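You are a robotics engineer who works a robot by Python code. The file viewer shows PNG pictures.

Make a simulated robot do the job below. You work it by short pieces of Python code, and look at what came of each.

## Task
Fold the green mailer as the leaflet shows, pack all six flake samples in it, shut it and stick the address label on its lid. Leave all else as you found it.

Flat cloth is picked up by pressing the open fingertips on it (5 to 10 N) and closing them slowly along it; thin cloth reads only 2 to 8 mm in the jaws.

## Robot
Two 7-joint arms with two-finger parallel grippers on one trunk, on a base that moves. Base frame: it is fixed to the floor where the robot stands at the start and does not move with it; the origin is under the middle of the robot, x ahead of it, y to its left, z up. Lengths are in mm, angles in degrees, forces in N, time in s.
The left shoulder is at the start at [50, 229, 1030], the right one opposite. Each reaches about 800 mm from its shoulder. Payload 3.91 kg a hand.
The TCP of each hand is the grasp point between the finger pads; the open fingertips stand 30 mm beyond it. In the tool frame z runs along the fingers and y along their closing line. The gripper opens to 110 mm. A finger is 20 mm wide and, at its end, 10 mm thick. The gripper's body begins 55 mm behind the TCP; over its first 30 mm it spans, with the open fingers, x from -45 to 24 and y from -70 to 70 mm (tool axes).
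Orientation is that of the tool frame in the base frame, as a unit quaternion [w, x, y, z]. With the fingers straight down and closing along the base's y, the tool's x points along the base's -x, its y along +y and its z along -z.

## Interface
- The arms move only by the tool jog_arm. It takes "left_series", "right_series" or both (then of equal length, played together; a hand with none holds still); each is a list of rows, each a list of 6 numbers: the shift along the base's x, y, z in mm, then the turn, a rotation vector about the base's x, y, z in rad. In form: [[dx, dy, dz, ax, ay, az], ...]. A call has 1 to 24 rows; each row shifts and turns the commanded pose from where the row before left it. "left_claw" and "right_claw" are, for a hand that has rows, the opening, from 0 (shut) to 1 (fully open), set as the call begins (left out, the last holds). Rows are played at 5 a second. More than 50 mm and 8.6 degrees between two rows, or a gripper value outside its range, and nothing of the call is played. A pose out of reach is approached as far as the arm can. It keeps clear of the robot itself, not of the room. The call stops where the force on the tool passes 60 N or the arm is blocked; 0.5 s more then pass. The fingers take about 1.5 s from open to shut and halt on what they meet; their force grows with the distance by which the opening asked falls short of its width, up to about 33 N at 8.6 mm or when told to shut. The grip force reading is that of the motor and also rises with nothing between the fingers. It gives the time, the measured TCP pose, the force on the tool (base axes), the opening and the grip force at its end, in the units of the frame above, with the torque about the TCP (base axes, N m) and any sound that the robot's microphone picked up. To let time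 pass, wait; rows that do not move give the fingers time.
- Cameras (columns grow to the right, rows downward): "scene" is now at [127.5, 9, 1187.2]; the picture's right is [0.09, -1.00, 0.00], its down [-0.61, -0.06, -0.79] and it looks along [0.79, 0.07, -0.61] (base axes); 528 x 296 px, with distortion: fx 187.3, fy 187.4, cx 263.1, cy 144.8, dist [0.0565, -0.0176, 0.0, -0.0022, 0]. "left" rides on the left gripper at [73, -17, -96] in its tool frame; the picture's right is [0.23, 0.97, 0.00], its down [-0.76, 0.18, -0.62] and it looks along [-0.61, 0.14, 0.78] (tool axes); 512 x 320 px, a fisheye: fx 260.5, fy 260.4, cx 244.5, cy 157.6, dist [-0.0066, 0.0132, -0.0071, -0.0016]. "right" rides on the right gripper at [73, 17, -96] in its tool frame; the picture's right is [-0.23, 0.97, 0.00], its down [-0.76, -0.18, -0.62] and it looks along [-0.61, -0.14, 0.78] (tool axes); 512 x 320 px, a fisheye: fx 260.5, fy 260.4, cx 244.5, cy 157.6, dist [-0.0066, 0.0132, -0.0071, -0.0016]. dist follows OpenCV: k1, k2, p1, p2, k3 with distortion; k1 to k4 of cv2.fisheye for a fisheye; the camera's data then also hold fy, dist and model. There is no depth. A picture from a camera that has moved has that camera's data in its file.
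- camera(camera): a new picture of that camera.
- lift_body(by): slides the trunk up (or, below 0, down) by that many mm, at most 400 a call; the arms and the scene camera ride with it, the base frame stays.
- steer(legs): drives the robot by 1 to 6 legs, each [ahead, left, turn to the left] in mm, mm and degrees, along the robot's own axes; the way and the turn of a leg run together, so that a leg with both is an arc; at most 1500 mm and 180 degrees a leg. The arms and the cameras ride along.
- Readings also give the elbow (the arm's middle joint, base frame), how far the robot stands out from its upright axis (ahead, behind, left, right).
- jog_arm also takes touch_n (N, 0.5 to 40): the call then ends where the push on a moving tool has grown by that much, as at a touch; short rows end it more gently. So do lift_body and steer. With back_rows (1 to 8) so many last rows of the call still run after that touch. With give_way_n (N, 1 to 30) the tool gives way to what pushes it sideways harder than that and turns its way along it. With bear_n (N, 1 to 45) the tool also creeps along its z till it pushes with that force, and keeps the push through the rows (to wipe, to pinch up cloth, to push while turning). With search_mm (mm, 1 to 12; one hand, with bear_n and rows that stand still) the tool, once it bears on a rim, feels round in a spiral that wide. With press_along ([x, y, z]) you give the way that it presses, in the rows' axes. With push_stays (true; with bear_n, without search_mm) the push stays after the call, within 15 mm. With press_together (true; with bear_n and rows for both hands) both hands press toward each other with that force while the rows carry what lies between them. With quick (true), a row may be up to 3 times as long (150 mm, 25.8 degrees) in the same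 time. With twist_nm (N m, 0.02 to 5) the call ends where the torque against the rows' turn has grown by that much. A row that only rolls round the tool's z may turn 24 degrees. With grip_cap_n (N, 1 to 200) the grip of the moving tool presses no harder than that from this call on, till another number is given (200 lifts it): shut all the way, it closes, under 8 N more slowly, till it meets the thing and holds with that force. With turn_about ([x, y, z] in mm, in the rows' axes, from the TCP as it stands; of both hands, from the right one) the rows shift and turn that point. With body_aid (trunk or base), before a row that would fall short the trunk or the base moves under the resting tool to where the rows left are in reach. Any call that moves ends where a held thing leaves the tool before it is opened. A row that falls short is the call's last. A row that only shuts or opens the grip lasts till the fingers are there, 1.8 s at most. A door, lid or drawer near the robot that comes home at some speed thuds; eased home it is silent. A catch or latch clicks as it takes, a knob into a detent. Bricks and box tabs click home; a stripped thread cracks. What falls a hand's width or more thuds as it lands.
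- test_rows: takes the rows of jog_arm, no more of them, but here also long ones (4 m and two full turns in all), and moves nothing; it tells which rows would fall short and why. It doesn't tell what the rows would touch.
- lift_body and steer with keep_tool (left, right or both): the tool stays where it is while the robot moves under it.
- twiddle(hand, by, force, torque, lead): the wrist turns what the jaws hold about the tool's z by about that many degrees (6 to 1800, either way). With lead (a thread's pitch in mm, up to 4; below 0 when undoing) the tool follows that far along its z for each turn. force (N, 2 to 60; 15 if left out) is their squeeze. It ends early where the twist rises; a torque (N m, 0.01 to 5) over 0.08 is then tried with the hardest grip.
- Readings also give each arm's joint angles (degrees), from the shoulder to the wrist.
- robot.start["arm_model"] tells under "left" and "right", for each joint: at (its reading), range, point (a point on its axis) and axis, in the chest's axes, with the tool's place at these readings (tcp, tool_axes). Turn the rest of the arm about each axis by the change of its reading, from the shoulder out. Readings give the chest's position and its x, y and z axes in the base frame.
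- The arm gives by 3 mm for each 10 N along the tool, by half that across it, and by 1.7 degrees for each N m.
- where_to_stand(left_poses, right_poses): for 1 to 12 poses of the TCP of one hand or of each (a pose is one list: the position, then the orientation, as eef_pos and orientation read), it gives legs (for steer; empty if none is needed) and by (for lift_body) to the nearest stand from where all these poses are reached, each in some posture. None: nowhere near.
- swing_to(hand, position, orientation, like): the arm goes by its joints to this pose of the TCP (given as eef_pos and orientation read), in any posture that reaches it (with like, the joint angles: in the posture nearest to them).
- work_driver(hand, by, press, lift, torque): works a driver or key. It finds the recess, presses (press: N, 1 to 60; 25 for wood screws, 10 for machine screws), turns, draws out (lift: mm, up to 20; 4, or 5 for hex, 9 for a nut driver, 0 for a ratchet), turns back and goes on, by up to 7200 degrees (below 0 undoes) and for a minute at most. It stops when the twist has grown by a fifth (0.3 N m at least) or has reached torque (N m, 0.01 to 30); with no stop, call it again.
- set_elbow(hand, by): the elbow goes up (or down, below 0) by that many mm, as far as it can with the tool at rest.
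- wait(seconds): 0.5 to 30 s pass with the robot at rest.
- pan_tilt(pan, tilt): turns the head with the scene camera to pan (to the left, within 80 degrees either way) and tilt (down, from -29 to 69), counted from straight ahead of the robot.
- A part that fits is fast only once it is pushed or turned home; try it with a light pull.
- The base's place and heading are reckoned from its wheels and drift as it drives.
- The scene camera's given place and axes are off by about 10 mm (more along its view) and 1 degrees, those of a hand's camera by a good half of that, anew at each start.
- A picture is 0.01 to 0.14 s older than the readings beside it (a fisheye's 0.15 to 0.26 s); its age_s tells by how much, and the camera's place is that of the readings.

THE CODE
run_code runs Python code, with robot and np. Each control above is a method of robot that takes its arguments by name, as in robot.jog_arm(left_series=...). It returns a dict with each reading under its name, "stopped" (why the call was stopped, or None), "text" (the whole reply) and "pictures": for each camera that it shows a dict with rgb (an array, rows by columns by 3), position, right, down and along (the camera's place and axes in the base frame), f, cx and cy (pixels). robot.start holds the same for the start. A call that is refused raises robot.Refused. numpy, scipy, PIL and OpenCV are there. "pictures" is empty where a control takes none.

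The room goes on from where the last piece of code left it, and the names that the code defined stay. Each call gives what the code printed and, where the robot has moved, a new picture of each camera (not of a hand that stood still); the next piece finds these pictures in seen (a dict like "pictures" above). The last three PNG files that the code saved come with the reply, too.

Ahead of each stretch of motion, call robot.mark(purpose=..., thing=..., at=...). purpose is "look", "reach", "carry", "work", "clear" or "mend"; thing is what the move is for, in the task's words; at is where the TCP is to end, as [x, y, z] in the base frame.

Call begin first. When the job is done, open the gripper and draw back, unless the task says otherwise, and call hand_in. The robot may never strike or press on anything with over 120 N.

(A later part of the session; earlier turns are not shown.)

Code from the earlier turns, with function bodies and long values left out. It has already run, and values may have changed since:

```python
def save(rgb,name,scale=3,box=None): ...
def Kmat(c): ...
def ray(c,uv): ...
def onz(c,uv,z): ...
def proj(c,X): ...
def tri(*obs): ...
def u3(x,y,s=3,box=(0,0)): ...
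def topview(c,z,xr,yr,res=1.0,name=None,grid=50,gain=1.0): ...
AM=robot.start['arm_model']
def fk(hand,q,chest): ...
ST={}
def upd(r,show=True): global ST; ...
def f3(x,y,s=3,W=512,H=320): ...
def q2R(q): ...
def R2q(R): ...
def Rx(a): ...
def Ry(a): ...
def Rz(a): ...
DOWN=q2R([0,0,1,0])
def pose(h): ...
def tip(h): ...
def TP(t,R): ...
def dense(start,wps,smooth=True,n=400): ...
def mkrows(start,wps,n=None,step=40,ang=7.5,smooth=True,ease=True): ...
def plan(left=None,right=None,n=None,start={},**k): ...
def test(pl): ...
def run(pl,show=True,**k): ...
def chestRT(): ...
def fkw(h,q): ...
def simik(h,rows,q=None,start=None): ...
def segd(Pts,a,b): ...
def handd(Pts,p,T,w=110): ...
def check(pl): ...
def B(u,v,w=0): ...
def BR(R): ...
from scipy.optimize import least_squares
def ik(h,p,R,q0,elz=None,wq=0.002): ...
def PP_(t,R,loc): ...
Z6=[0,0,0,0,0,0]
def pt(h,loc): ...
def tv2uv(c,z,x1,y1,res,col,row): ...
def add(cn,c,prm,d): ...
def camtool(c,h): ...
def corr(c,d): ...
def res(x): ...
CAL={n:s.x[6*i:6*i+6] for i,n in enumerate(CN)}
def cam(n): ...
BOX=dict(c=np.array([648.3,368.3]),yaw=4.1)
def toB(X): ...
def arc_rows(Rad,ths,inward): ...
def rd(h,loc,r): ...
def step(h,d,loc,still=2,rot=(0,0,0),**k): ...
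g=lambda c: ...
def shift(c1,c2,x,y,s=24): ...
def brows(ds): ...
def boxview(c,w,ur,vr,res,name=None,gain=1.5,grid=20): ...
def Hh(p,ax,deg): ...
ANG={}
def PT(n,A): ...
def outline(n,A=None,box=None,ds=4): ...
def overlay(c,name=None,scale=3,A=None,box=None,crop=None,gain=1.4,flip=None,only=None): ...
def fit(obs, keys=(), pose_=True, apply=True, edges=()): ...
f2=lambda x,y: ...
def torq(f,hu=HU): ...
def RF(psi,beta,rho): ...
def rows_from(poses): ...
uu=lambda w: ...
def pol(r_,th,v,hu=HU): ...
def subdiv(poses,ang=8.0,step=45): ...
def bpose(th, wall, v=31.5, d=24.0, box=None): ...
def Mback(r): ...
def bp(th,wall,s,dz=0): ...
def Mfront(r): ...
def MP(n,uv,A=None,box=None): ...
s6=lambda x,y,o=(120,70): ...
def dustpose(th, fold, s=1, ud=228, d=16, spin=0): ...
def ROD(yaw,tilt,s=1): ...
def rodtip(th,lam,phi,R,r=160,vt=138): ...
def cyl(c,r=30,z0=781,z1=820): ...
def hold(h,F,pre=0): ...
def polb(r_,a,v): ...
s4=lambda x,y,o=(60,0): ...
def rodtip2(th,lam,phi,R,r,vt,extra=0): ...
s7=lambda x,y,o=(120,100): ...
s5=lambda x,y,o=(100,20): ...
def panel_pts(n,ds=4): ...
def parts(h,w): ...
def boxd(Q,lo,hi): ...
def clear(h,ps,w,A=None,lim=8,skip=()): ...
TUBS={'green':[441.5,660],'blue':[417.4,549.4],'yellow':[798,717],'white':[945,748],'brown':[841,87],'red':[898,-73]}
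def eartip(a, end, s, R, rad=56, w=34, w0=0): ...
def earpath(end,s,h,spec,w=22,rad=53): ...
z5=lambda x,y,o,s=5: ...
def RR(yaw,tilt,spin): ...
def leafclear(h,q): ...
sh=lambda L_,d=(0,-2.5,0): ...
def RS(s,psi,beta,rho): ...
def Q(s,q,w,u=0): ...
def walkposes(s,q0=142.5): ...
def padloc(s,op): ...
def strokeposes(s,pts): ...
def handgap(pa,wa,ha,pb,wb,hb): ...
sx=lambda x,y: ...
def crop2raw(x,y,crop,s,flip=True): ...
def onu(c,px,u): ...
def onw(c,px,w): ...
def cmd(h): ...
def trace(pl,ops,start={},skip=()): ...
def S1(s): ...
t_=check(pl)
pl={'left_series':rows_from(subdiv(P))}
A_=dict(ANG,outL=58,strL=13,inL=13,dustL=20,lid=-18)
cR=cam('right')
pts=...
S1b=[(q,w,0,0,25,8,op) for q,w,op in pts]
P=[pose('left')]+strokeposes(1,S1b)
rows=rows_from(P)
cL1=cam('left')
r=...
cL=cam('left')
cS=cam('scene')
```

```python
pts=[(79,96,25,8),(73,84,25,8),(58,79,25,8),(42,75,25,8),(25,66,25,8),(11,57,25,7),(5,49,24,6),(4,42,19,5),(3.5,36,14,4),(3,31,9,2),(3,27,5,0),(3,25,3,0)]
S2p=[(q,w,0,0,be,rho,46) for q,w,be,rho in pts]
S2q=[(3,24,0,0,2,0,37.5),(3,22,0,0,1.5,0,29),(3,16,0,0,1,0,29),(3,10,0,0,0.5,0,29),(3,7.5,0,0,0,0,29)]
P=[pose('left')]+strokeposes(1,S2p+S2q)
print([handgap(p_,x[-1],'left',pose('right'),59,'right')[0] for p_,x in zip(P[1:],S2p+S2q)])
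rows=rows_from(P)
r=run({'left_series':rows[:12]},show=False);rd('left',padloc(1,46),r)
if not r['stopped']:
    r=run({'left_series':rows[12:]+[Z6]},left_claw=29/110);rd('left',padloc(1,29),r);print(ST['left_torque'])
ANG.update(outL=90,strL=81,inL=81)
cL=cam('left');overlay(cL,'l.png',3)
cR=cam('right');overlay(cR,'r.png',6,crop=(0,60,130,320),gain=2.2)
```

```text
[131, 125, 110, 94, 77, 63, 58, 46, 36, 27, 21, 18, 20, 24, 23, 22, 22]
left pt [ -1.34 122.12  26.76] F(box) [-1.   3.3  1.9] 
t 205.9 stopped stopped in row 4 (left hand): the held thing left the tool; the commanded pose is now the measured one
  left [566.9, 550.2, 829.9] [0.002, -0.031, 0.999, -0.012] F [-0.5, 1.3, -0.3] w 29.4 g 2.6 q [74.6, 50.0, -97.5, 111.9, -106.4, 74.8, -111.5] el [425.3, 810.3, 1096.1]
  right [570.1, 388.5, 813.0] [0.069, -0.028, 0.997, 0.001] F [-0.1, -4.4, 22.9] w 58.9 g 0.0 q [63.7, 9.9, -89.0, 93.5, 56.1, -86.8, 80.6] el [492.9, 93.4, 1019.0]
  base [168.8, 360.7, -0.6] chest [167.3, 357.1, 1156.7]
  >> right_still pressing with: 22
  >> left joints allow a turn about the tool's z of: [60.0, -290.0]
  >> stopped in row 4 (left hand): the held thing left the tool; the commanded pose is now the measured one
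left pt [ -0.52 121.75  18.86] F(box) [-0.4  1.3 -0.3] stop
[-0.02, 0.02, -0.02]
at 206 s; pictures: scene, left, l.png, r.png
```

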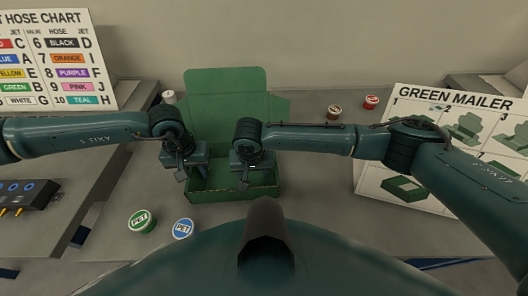

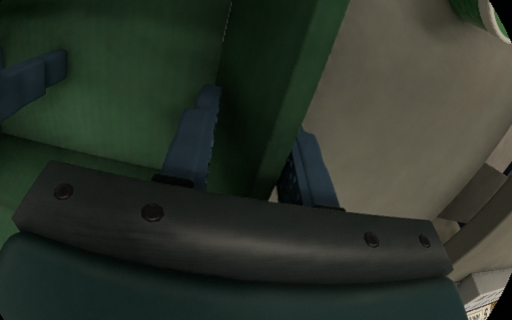

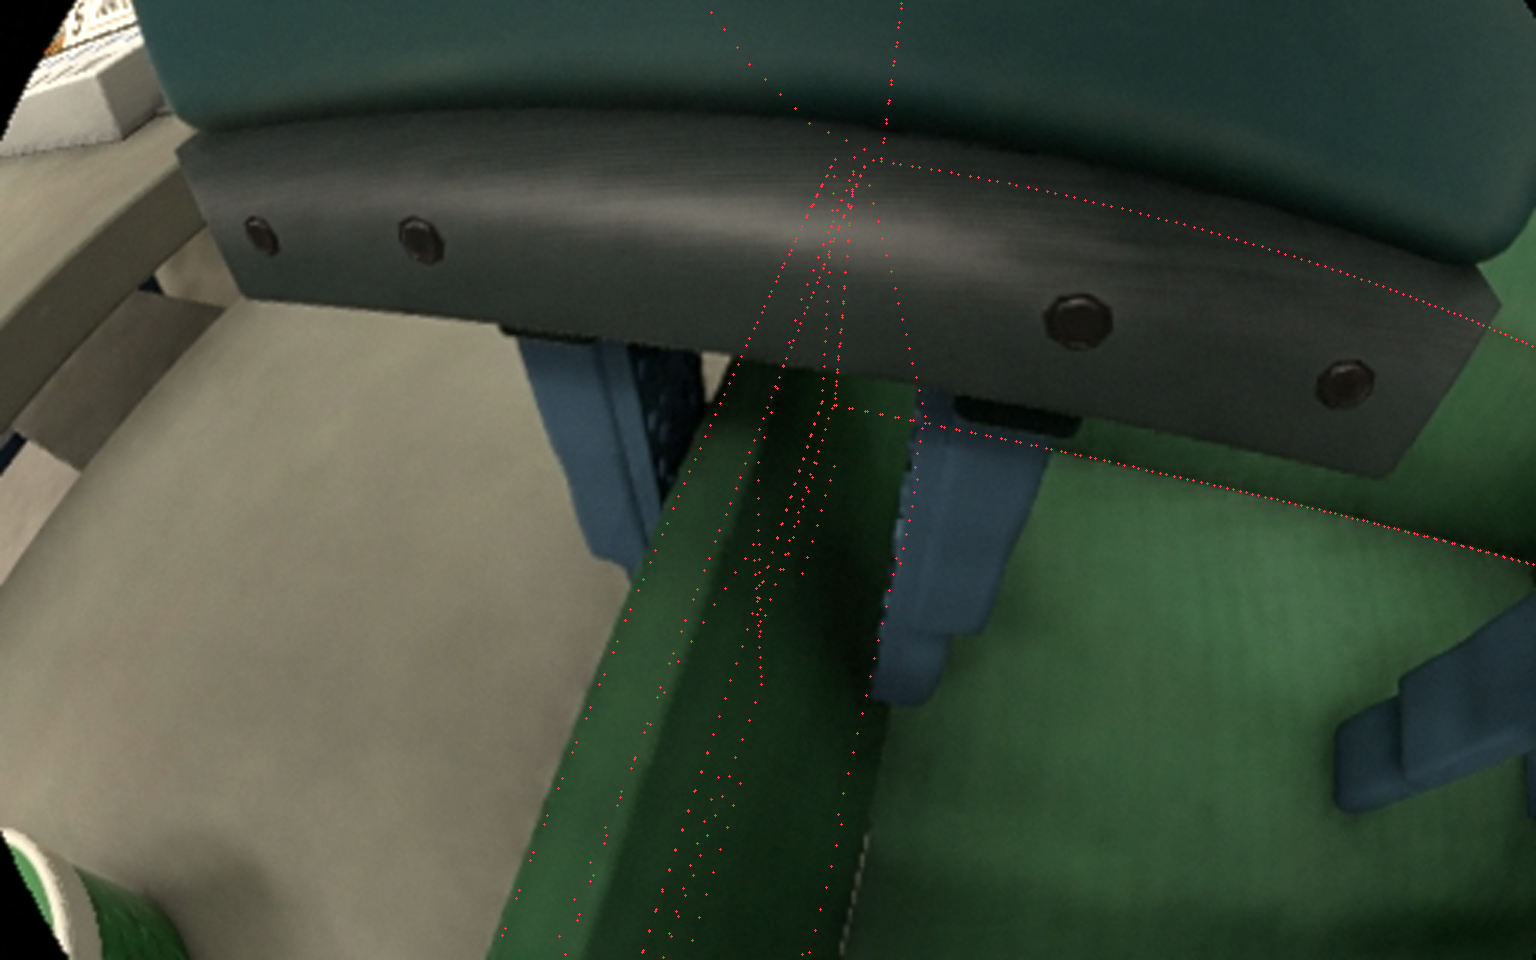

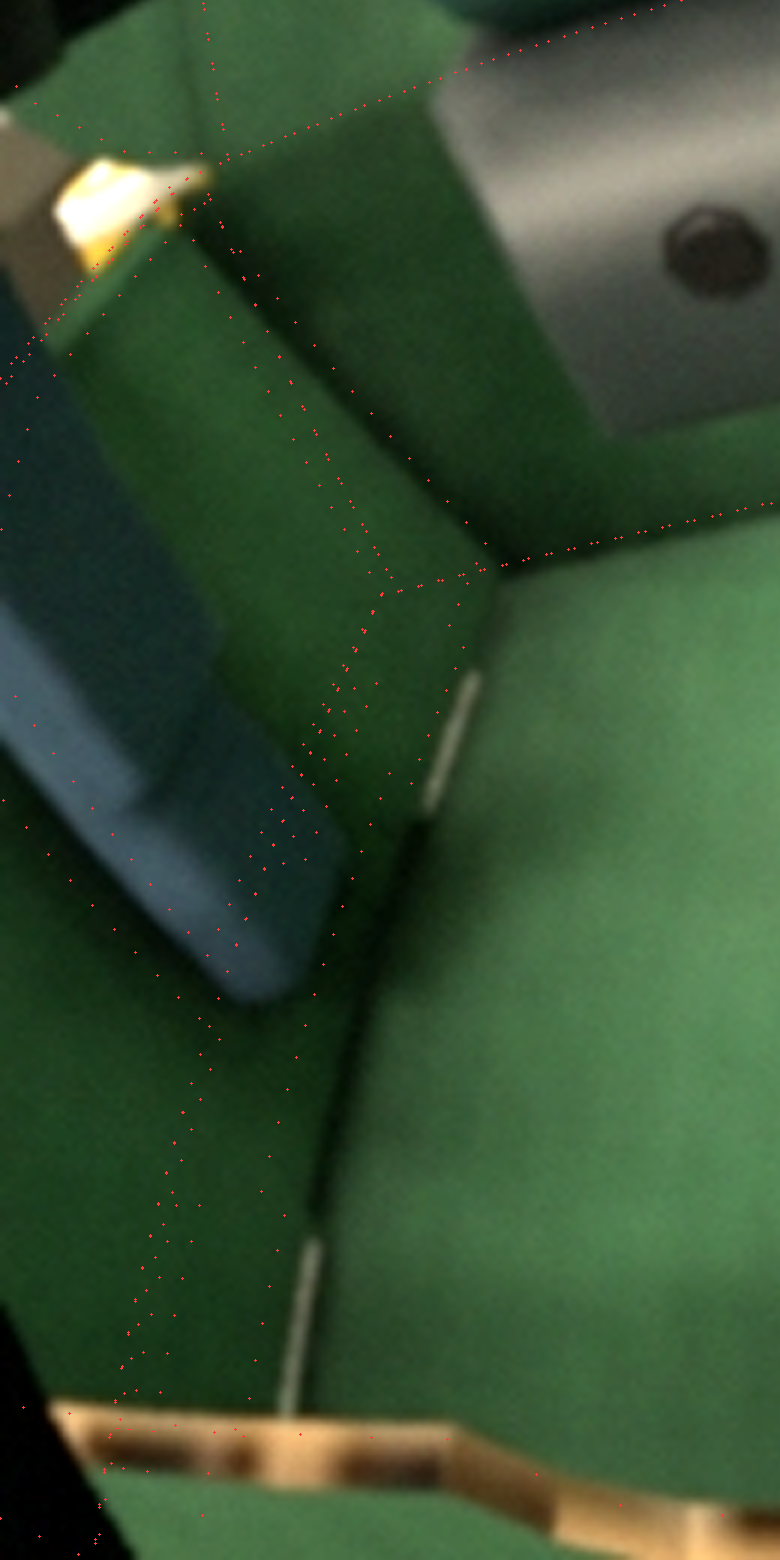

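```python
P=[pose('left')]+strokeposes(1,[(2.8,13,0,0,0.7,0,29),(2.8,8,0,0,0,0,29)])
r=run({'left_series':rows_from(P)},show=False);rd('left',padloc(1,29),r)
r=upd(robot.jog_arm(left_series=brows([[0,4.5,0],[0,4,0]])+[Z6]*4,left_claw=0.0));rd('left',[0,0,30],r);print(ST['left_torque'])
ANG.update(outL=90,strL=90,inL=90)
cL=cam('left');overlay(cL,'l.png',3,gain=2)
cR=cam('right');overlay(cR,'r.png',6,crop=(0,60,130,320),gain=2.6,only=[])
```

```text
left pt [  1.26 121.98  12.8 ] F(box) [0.1 2.1 4.9] 
t 208.5 stopped None
  left [567.7, 560.2, 824.6] [0.001, -0.03, 1.0, 0.003] F [-0.4, 4.9, 9.7] w 9.0 g 32.7 q [74.3, 50.3, -98.0, 111.1, -107.1, 75.3, -112.4] el [424.7, 810.8, 1094.7]
  right [570.0, 388.4, 813.0] [0.07, -0.028, 0.997, 0.001] F [0.1, -5.1, 22.2] w 58.9 g 0.1 q [63.7, 9.9, -89.0, 93.4, 56.0, -86.8, 80.5] el [492.9, 93.4, 1019.0]
  base [168.9, 360.8, -0.6] chest [166.8, 357.1, 1156.8]
  >> left_mean force: [-0.41, 1.53, 8.62]
  >> right_mean force: [-0.01, -4.48, 22.09]
  >> right_still pressing with: 22
  >> left joints allow a turn about the tool's z of: [60.0, -290.0]
left pt [  0.89 118.09  13.9 ] F(box) [-0.3  1.6  8.6] 
[0.14, 0.21, 0.01]
at 208 s; pictures: scene, left, l.png, r.png
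```

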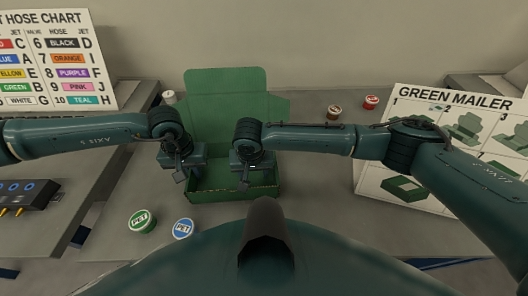

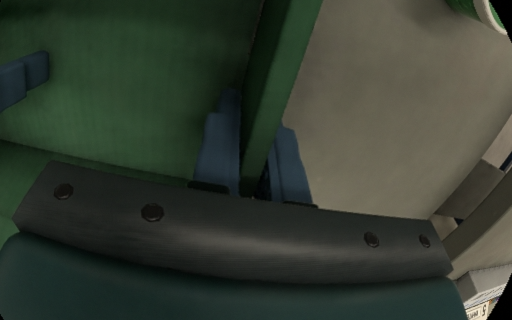

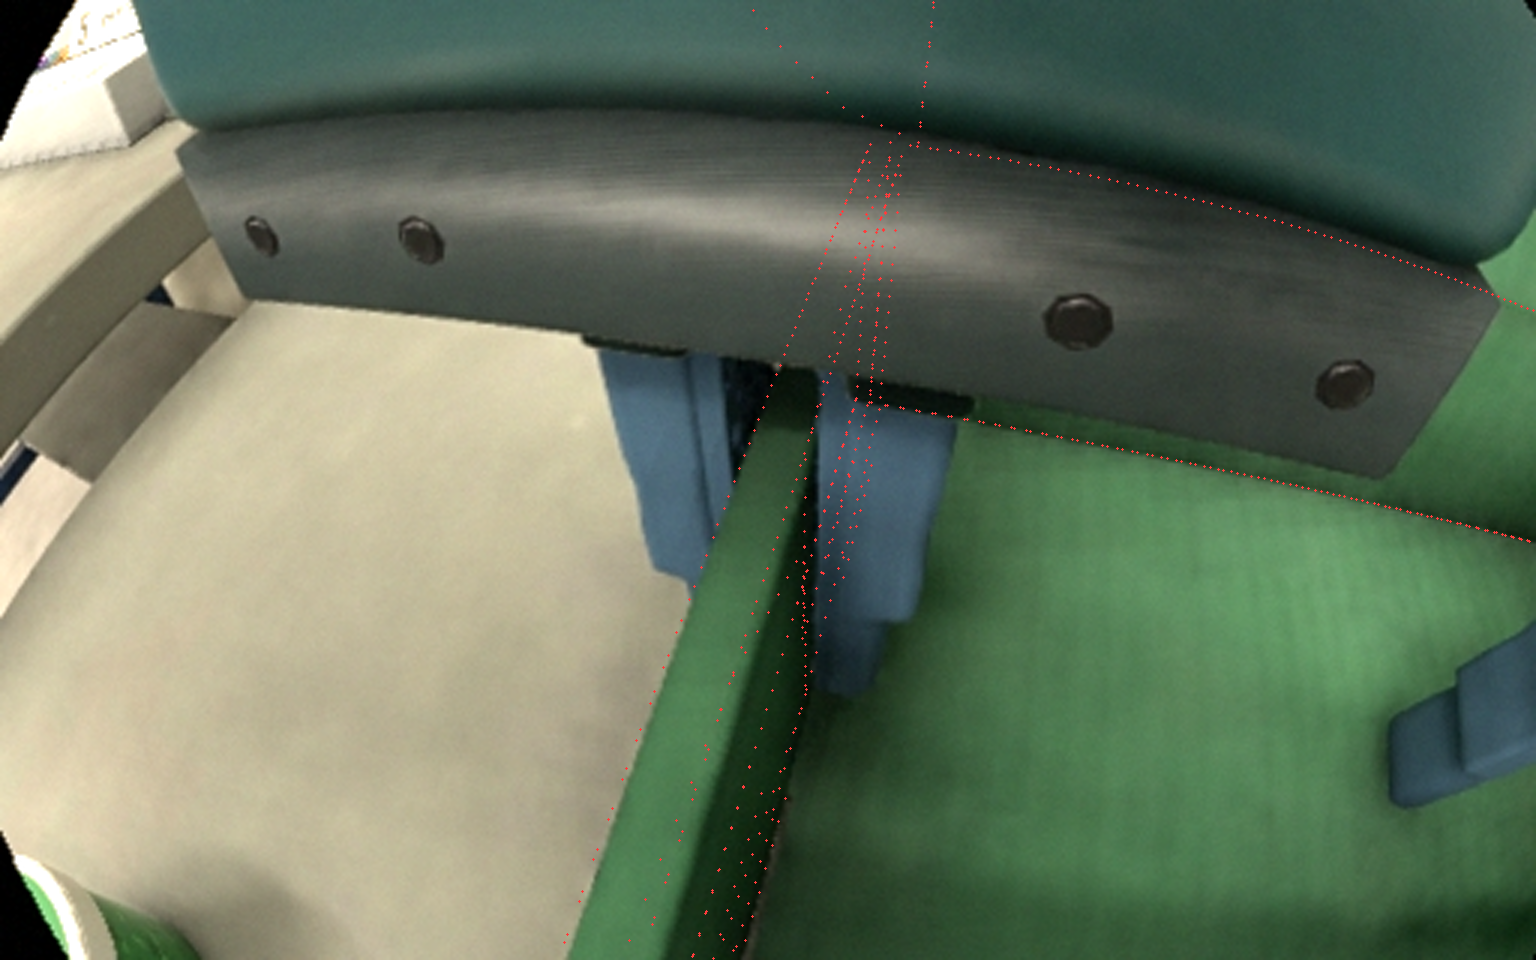

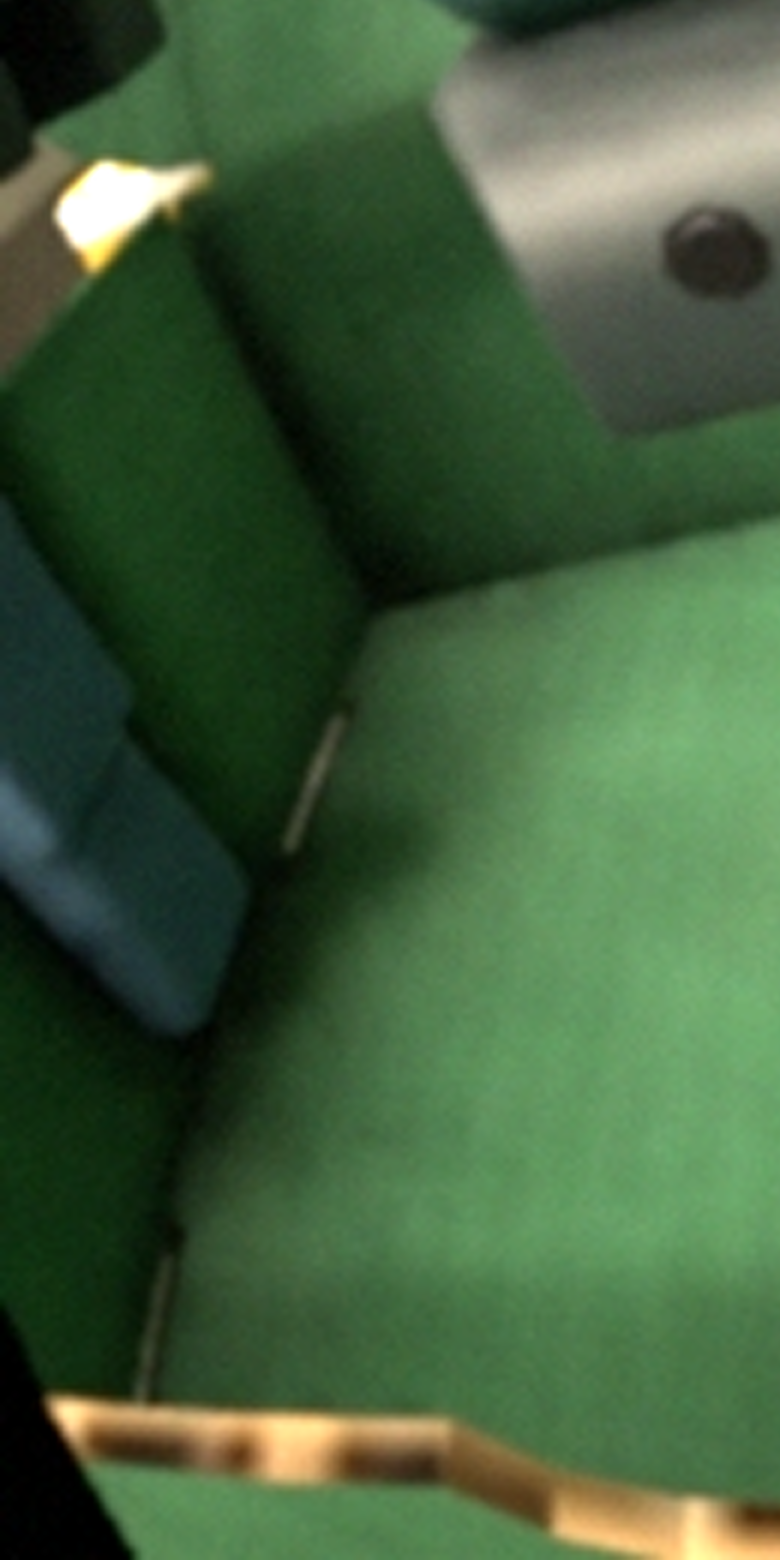

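```python
r=upd(robot.jog_arm(left_series=brows([[0,1,0]])+[Z6]*2,left_claw=6.5/110),False);rd('left',[0,0,30],r);print(ST['left_gripper_width'],ST['left_grasp_force'],r['stopped'])
r=upd(robot.jog_arm(left_series=[Z6]*2,left_claw=21/110));rd('left',[0,0,30],r)
cR=cam('right');overlay(cR,'r.png',6,crop=(0,60,130,320),gain=2.6,only=[])
cL=cam('left');overlay(cL,'l.png',3,gain=2)
```

```text
left pt [  0.75 118.04  13.  ] F(box) [0.6 3.6 6.4] 
9.4 12.0 None
t 210.3 stopped None
  left [567.7, 559.8, 823.6] [0.005, -0.03, 1.0, 0.001] F [-0.2, -0.7, -0.4] w 21.5 g 0.1 q [74.2, 50.3, -98.1, 111.2, -107.7, 75.2, -112.2] el [424.7, 810.8, 1094.7]
  right [570.1, 388.5, 813.0] [0.07, -0.028, 0.997, 0.001] F [-0.2, -4.8, 22.7] w 58.9 g 0.1 q [63.7, 9.9, -89.0, 93.4, 56.1, -86.8, 80.6] el [492.9, 93.4, 1019.0]
  base [168.8, 360.7, -0.7] chest [167.3, 356.9, 1156.8]
  >> left_mean force: [-0.03, 0.34, 0.05]
  >> right_mean force: [-0.83, -4.33, 22.17]
  >> right_still pressing with: 22
  >> left joints allow a turn about the tool's z of: [60.0, -290.0]
  >> heard: click, click
left pt [  1.1  117.57  12.9 ] F(box) [-0.   0.3  0. ]
at 210 s; pictures: scene, left, r.png, l.png
```

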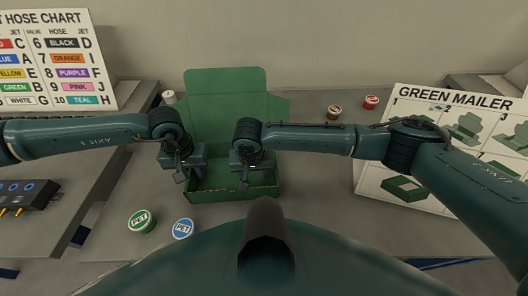

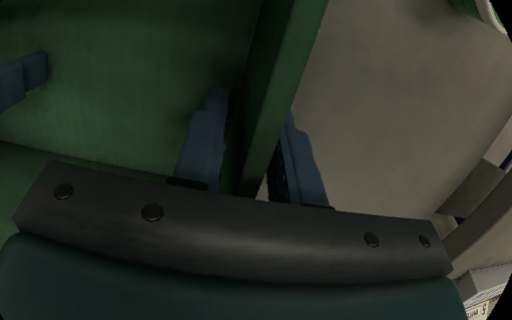

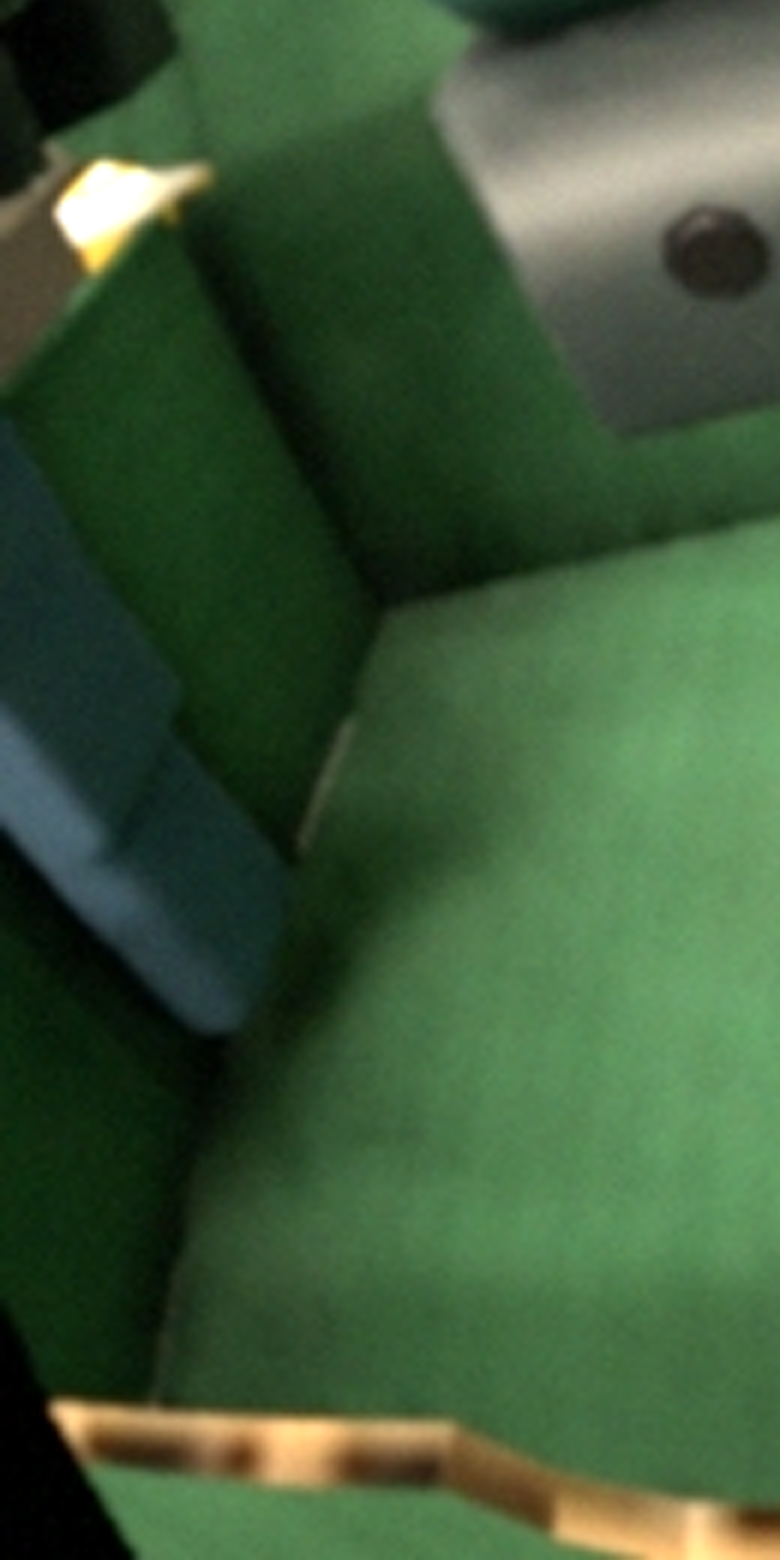

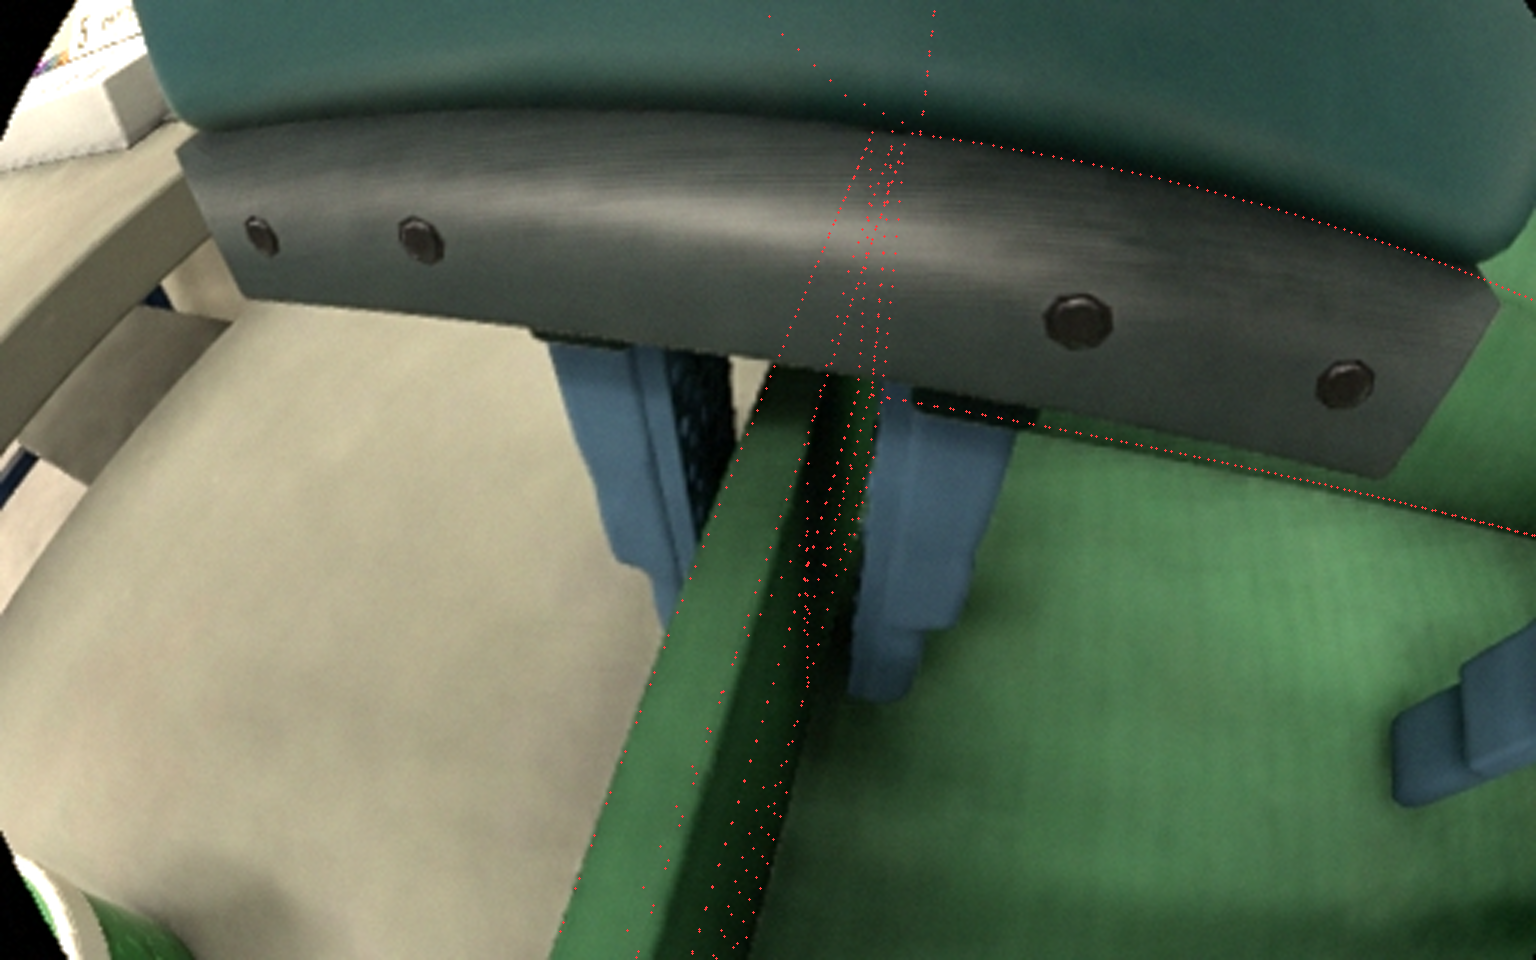

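```python
_upd0=upd
HEARD=[]
def upd(r,show=True):
    for l in r['text'].split('\n'):
        if l.startswith('heard'):
            HEARD.append((r.get('t'),l))
            if not show: print('  >>',l)
    if r.get('stopped') and not show: print('  >> stopped:',r['stopped'])
    return _upd0(r,show)
robot.mark(purpose='work',thing='press the left side wall tabs into the floor slots',at=[float(x) for x in B(0,116,103)])
rv=list(Rz(BOX['yaw']).apply(np.radians([3,0,0])))
r=upd(robot.jog_arm(left_series=[[0,0,13,0,0,0],[0,0,23,0,0,0],[0,0,22,0,0,0],[0,0,11,0,0,0]]),False);rd('left',[0,0,30],r)
dv=116.5-toB(tip('left'))[1]
r=upd(robot.jog_arm(left_series=[[0,float(dv),0]+rv,[0,0,-3,0,0,0]],left_claw=0.0,turn_about=[0,0,-30]),False);rd('left',[0,0,30],r);print(ST['left_gripper_width'])
r=upd(robot.jog_arm(left_series=[[0,0,-2.5,0,0,0]]*6,touch_n=4),False);rd('left',[0,0,30],r)
r=upd(robot.jog_arm(left_series=[Z6]*6,bear_n=40,press_along=[0,0,-1]));rd('left',[0,0,30],r);print(ST['left_torque'])
cR=cam('right');overlay(cR,'r.png',3,gain=2.6,only=[])
cL=cam('left');overlay(cL,'l.png',3,gain=1.6)
cS=cam('scene');overlay(cS,'s.png',5,crop=(110,60,350,250))
```

```text
left pt [ -1.03 117.06  78.1 ] F(box) [-0.1 -0.2 -0.3] 
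left pt [  0.39 116.73  75.14] F(box) [ 0.7 -0.1 -0.7] 
0.2
  >> stopped: stopped in row 4 (left hand): the force on the tool changed by as much as was asked; the commanded pose now lies on the row's line, as far along as the tool got
left pt [ -0.52 116.48  73.04] F(box) [-0.5  0.1  1.2] stop
t 214.8 stopped None
  left [567.0, 554.9, 880.1] [0.002, -0.028, 0.999, 0.027] F [-7.4, 2.0, 41.2] w 0.2 g 23.6 q [79.7, 49.8, -94.6, 114.4, -102.4, 84.3, -110.4] el [430.8, 805.0, 1118.4]
  right [570.2, 389.1, 814.1] [0.075, -0.027, 0.997, 0.001] F [2.7, -3.4, 23.2] w 58.9 g 0.0 q [63.7, 9.7, -89.2, 93.1, 55.6, -86.5, 80.5] el [493.6, 94.1, 1019.1]
  base [168.8, 360.7, -0.6] chest [162.8, 355.8, 1158.6]
  >> left_mean force: [-4.52, 0.84, 26.93]
  >> right_mean force: [1.7, -3.15, 21.04]
  >> right_still pressing with: 22
  >> left joints allow a turn about the tool's z of: [60.0, -300.0]
left pt [-1.0000e-02  1.1428e+02  6.9440e+01] F(box) [-4.5  1.1 26.9] 
[0.18, 0.31, 0.11]
at 215 s; pictures: scene, left, r.png, l.png, s.png
```

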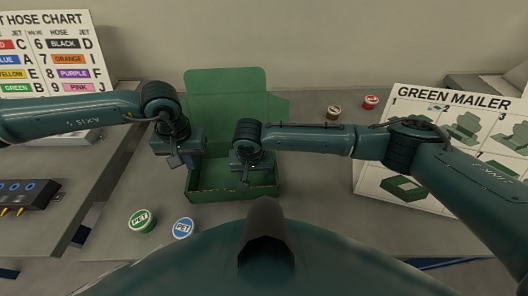

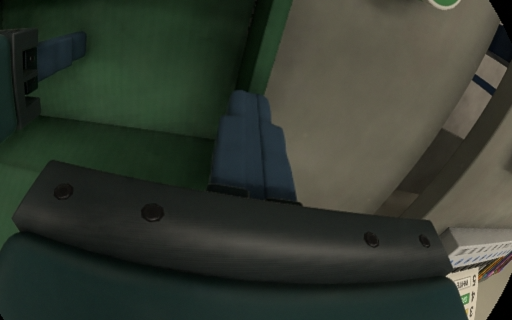

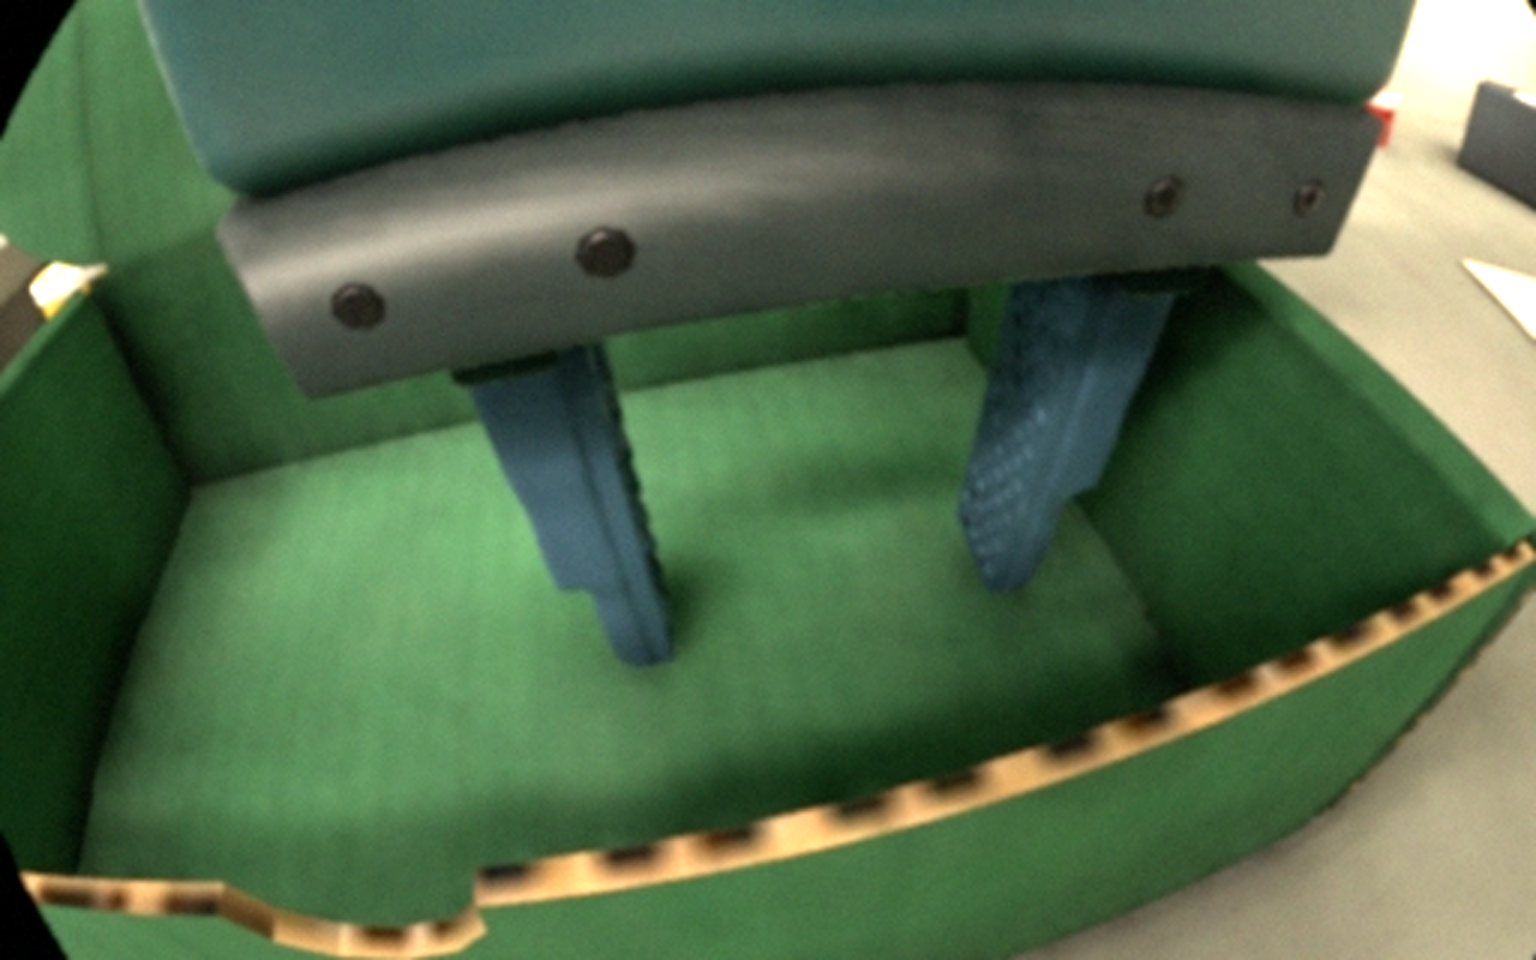

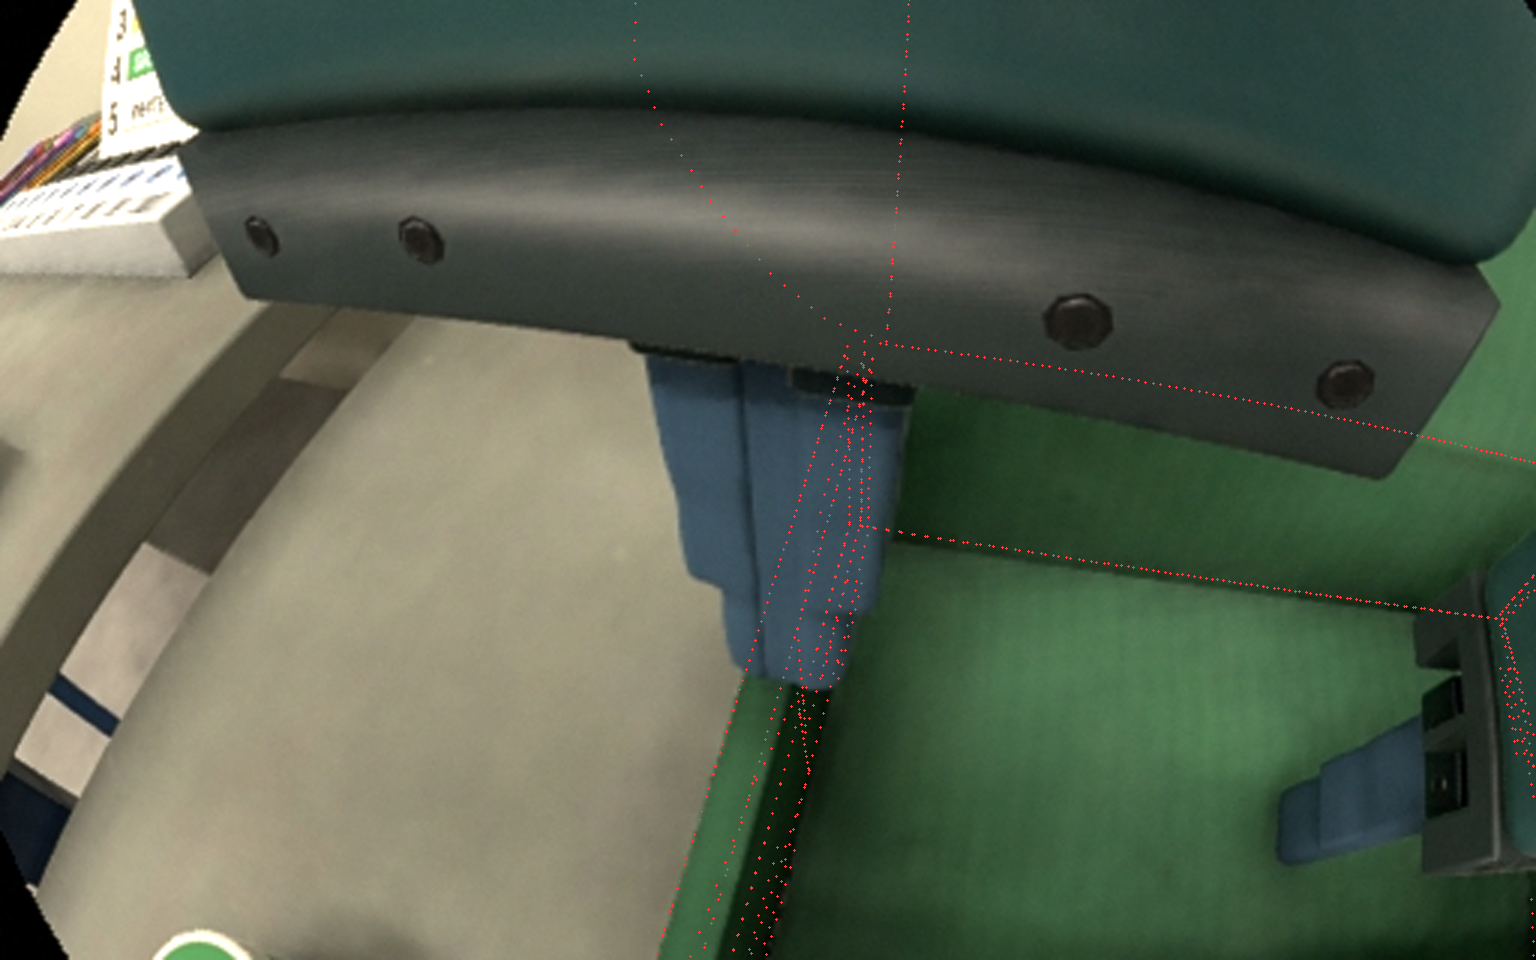

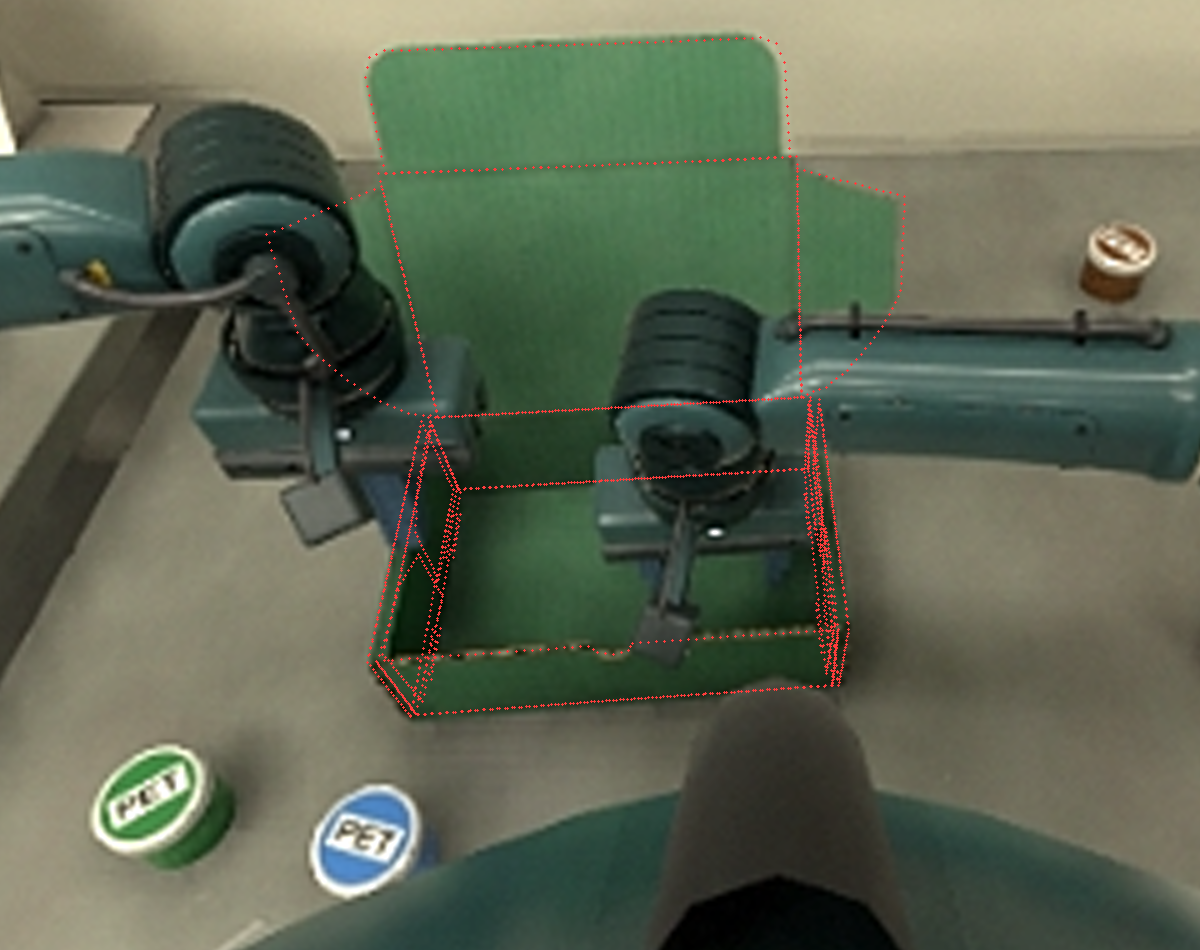

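```python
pts,tcp,T,ax=fkw('right',ST['right_joint angles'])
print(pts.round(0),tcp.round(0),[round(float(np.linalg.norm(a-b))) for a,b in [(pts[1],pts[3]),(pts[3],pts[5]),(pts[5],tcp),(pts[6],tcp)]])
print(AM['right']['range'],AM['left']['range'])
print(ST['text'])
overlay(cS,'s.png',12,crop=(120,200,205,250),only=[])
print(CAL)
```

```text
[[ 212.  191. 1159.]
 [ 211.  126. 1158.]
 [ 293.  110. 1118.]
 [ 489.   92. 1023.]
 [ 518.  185. 1011.]
 [ 541.  387. 1004.]
 [ 550.  388.  949.]] [570. 389. 816.] [311, 301, 190, 135]
[[-66.0, 170.0], [-23.0, 147.0], [-147.0, 147.0], [2.0, 144.0], [-164.0, 164.0], [-115.0, 115.0], [-172.0, 172.0]] [[-66.0, 170.0], [-23.0, 147.0], [-147.0, 147.0], [2.0, 144.0], [-164.0, 164.0], [-115.0, 115.0], [-172.0, 172.0]]
t: 214.8
left_eef_pos: [567.0, 554.9, 880.1]
left_orientation: [0.002, -0.028, 0.999, 0.027]
left_force: [-7.4, 2.0, 41.2]
left_mean force: [-4.52, 0.84, 26.93]
left_torque: [0.18, 0.31, 0.11]
left_gripper_width: 0.2
left_grasp_force: 23.6
left_joint angles: [79.7, 49.8, -94.6, 114.4, -102.4, 84.3, -110.4]
left_elbow: [430.8, 805.0, 1118.4]
right_eef_pos: [570.2, 389.1, 814.1]
right_orientation: [0.075, -0.027, 0.997, 0.001]
right_force: [2.7, -3.4, 23.2]
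right_mean force: [1.7, -3.15, 21.04]
right_still pressing with: 22
right_torque: [0.01, 0.05, 0.0]
right_gripper_width: 58.9
right_grasp_force: 0.0
right_joint angles: [63.7, 9.7, -89.2, 93.1, 55.6, -86.5, 80.5]
right_elbow: [493.6, 94.1, 1019.1]
left joints allow a turn about the tool's z of: [60.0, -300.0]
trunk travel left (down, up): [-377.0, 126.0]
robot x, y, heading: [168.8, 360.7, -0.6]
stands out: [444.0, 295.0, 513.0, 312.0]
chest position: [162.8, 355.8, 1158.6]
chest axes: [[1.0, -0.0078, 0.0046], [0.0078, 1.0, 0.0016], [-0.0046, -0.0015, 1.0]]
head pan, tilt: [0.0, 52.0]
{'scene': array([ 0.26193757, -4.38947266,  3.63081584,  0.69949111, -0.45995922,
        0.28099411]), 'left': array([-3.46981027,  6.1382206 ,  6.10142242, -0.48029853,  0.55350729,
       -0.20770825]), 'right': array([ 4.40898403, -3.89290965, -2.22747082, -0.43953003,  0.15587751,
        0.04650638])}
at 215 s; pictures: s.png
```

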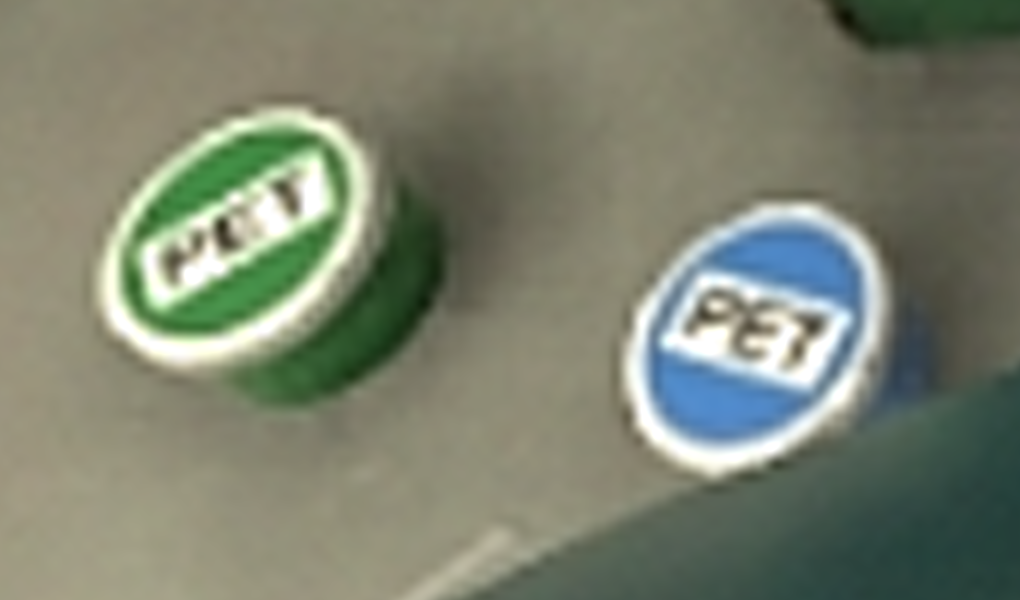

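```python
def circfit(obs,z=None,r=None,x0=None):
    def f(x):
        zz=x[3] if z is None else z;rr=x[2] if r is None else r
        o=[]
        for c,px in obs:
            X=onz(c,px,zz).reshape(-1,3);o+=list(np.linalg.norm(X[:,:2]-x[:2],axis=1)-rr)
        return np.r_[o,1e-4*(x[2]-27),1e-4*(x[3]-818)]
    X=onz(obs[0][0],obs[0][1],z or 818).reshape(-1,3)
    s=least_squares(f,np.r_[X[:,:2].mean(0) if x0 is None else x0,27,818]);return s.x.round(1),np.abs(s.fun).max().round(1)
cr=(120,200,205,250);g=lambda L:[crop2raw(x,y,cr,12,False) for x,y in L]
gp=g([(120,275),(150,205),(205,150),(280,123),(340,150),(350,200),(310,275),(240,328),(185,342),(135,320)])
bp=g([(645,370),(665,300),(715,243),(785,218),(845,250),(866,300),(845,375),(790,428),(720,447),(662,420)])
for z in (812,818,824): print(z,circfit([(cS,gp)],z),circfit([(cS,bp)],z))
def RT(yaw,pitch): return Rz(yaw)*Ry(-pitch)*DOWN
for nm,h,yaw in [('white','left',10),('red','right',-15),('brown','right',-10),('yellow','left',10)]:
    for pit in (0,15,25,35):
        R=RT(yaw,pit);p=TP([*TUBS[nm],800],R)[0]
        t=robot.where_to_stand(**{h+'_poses':[[float(x) for x in np.r_[p,R2q(R)]]]});print(nm,pit,t['text'].replace('\n',' | '))
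```

```text
812 (array([441.3, 663.2,  21.1, 818. ]), np.float64(0.7)) (array([418.6, 552.7,  21.2, 818. ]), np.float64(0.8))
818 (array([439.3, 659.4,  20.9, 818. ]), np.float64(0.7)) (array([416.9, 550.2,  20.9, 818. ]), np.float64(0.8))
824 (array([437.3, 655.5,  20.6, 818. ]), np.float64(0.7)) (array([415.2, 547.7,  20.6, 818. ]), np.float64(0.8))
white 0 legs: None | by: None
white 15 legs: [[0.0, 150.0, 0.0], [0.0, 0.0, -30.0]] | by: -100.0
white 25 legs: [[0.0, 150.0, 0.0], [0.0, 0.0, -30.0]] | by: -100.0
white 35 legs: [[0.0, 150.0, 0.0], [0.0, 0.0, -30.0]] | by: -200.0
red 0 legs: [[0.0, -450.0, 0.0], [0.0, 0.0, 90.0]] | by: -100.0
red 15 legs: [[0.0, -150.0, 0.0], [0.0, 0.0, 30.0]] | by: -100.0
red 25 legs: [[0.0, -150.0, 0.0], [0.0, 0.0, 30.0]] | by: -100.0
red 35 legs: [[0.0, -75.0, 0.0], [0.0, 0.0, 30.0]] | by: -100.0
brown 0 legs: [[0.0, -75.0, 0.0], [0.0, 0.0, 30.0]] | by: -100.0
brown 15 legs: [[0.0, 0.0, 30.0]] | by: -100.0
brown 25 legs: [[0.0, 0.0, 15.0]] | by: -100.0
brown 35 legs: [[0.0, 0.0, 15.0]] | by: 0.0
yellow 0 legs: [[0.0, 75.0, 0.0], [0.0, 0.0, -30.0]] | by: -100.0
yellow 15 legs: [[0.0, 0.0, -15.0]] | by: -100.0
yellow 25 legs: [[0.0, 0.0, -15.0]] | by: 0.0
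yellow 35 legs: [] | by: -100.0
at 215 s; pictures: scene
```

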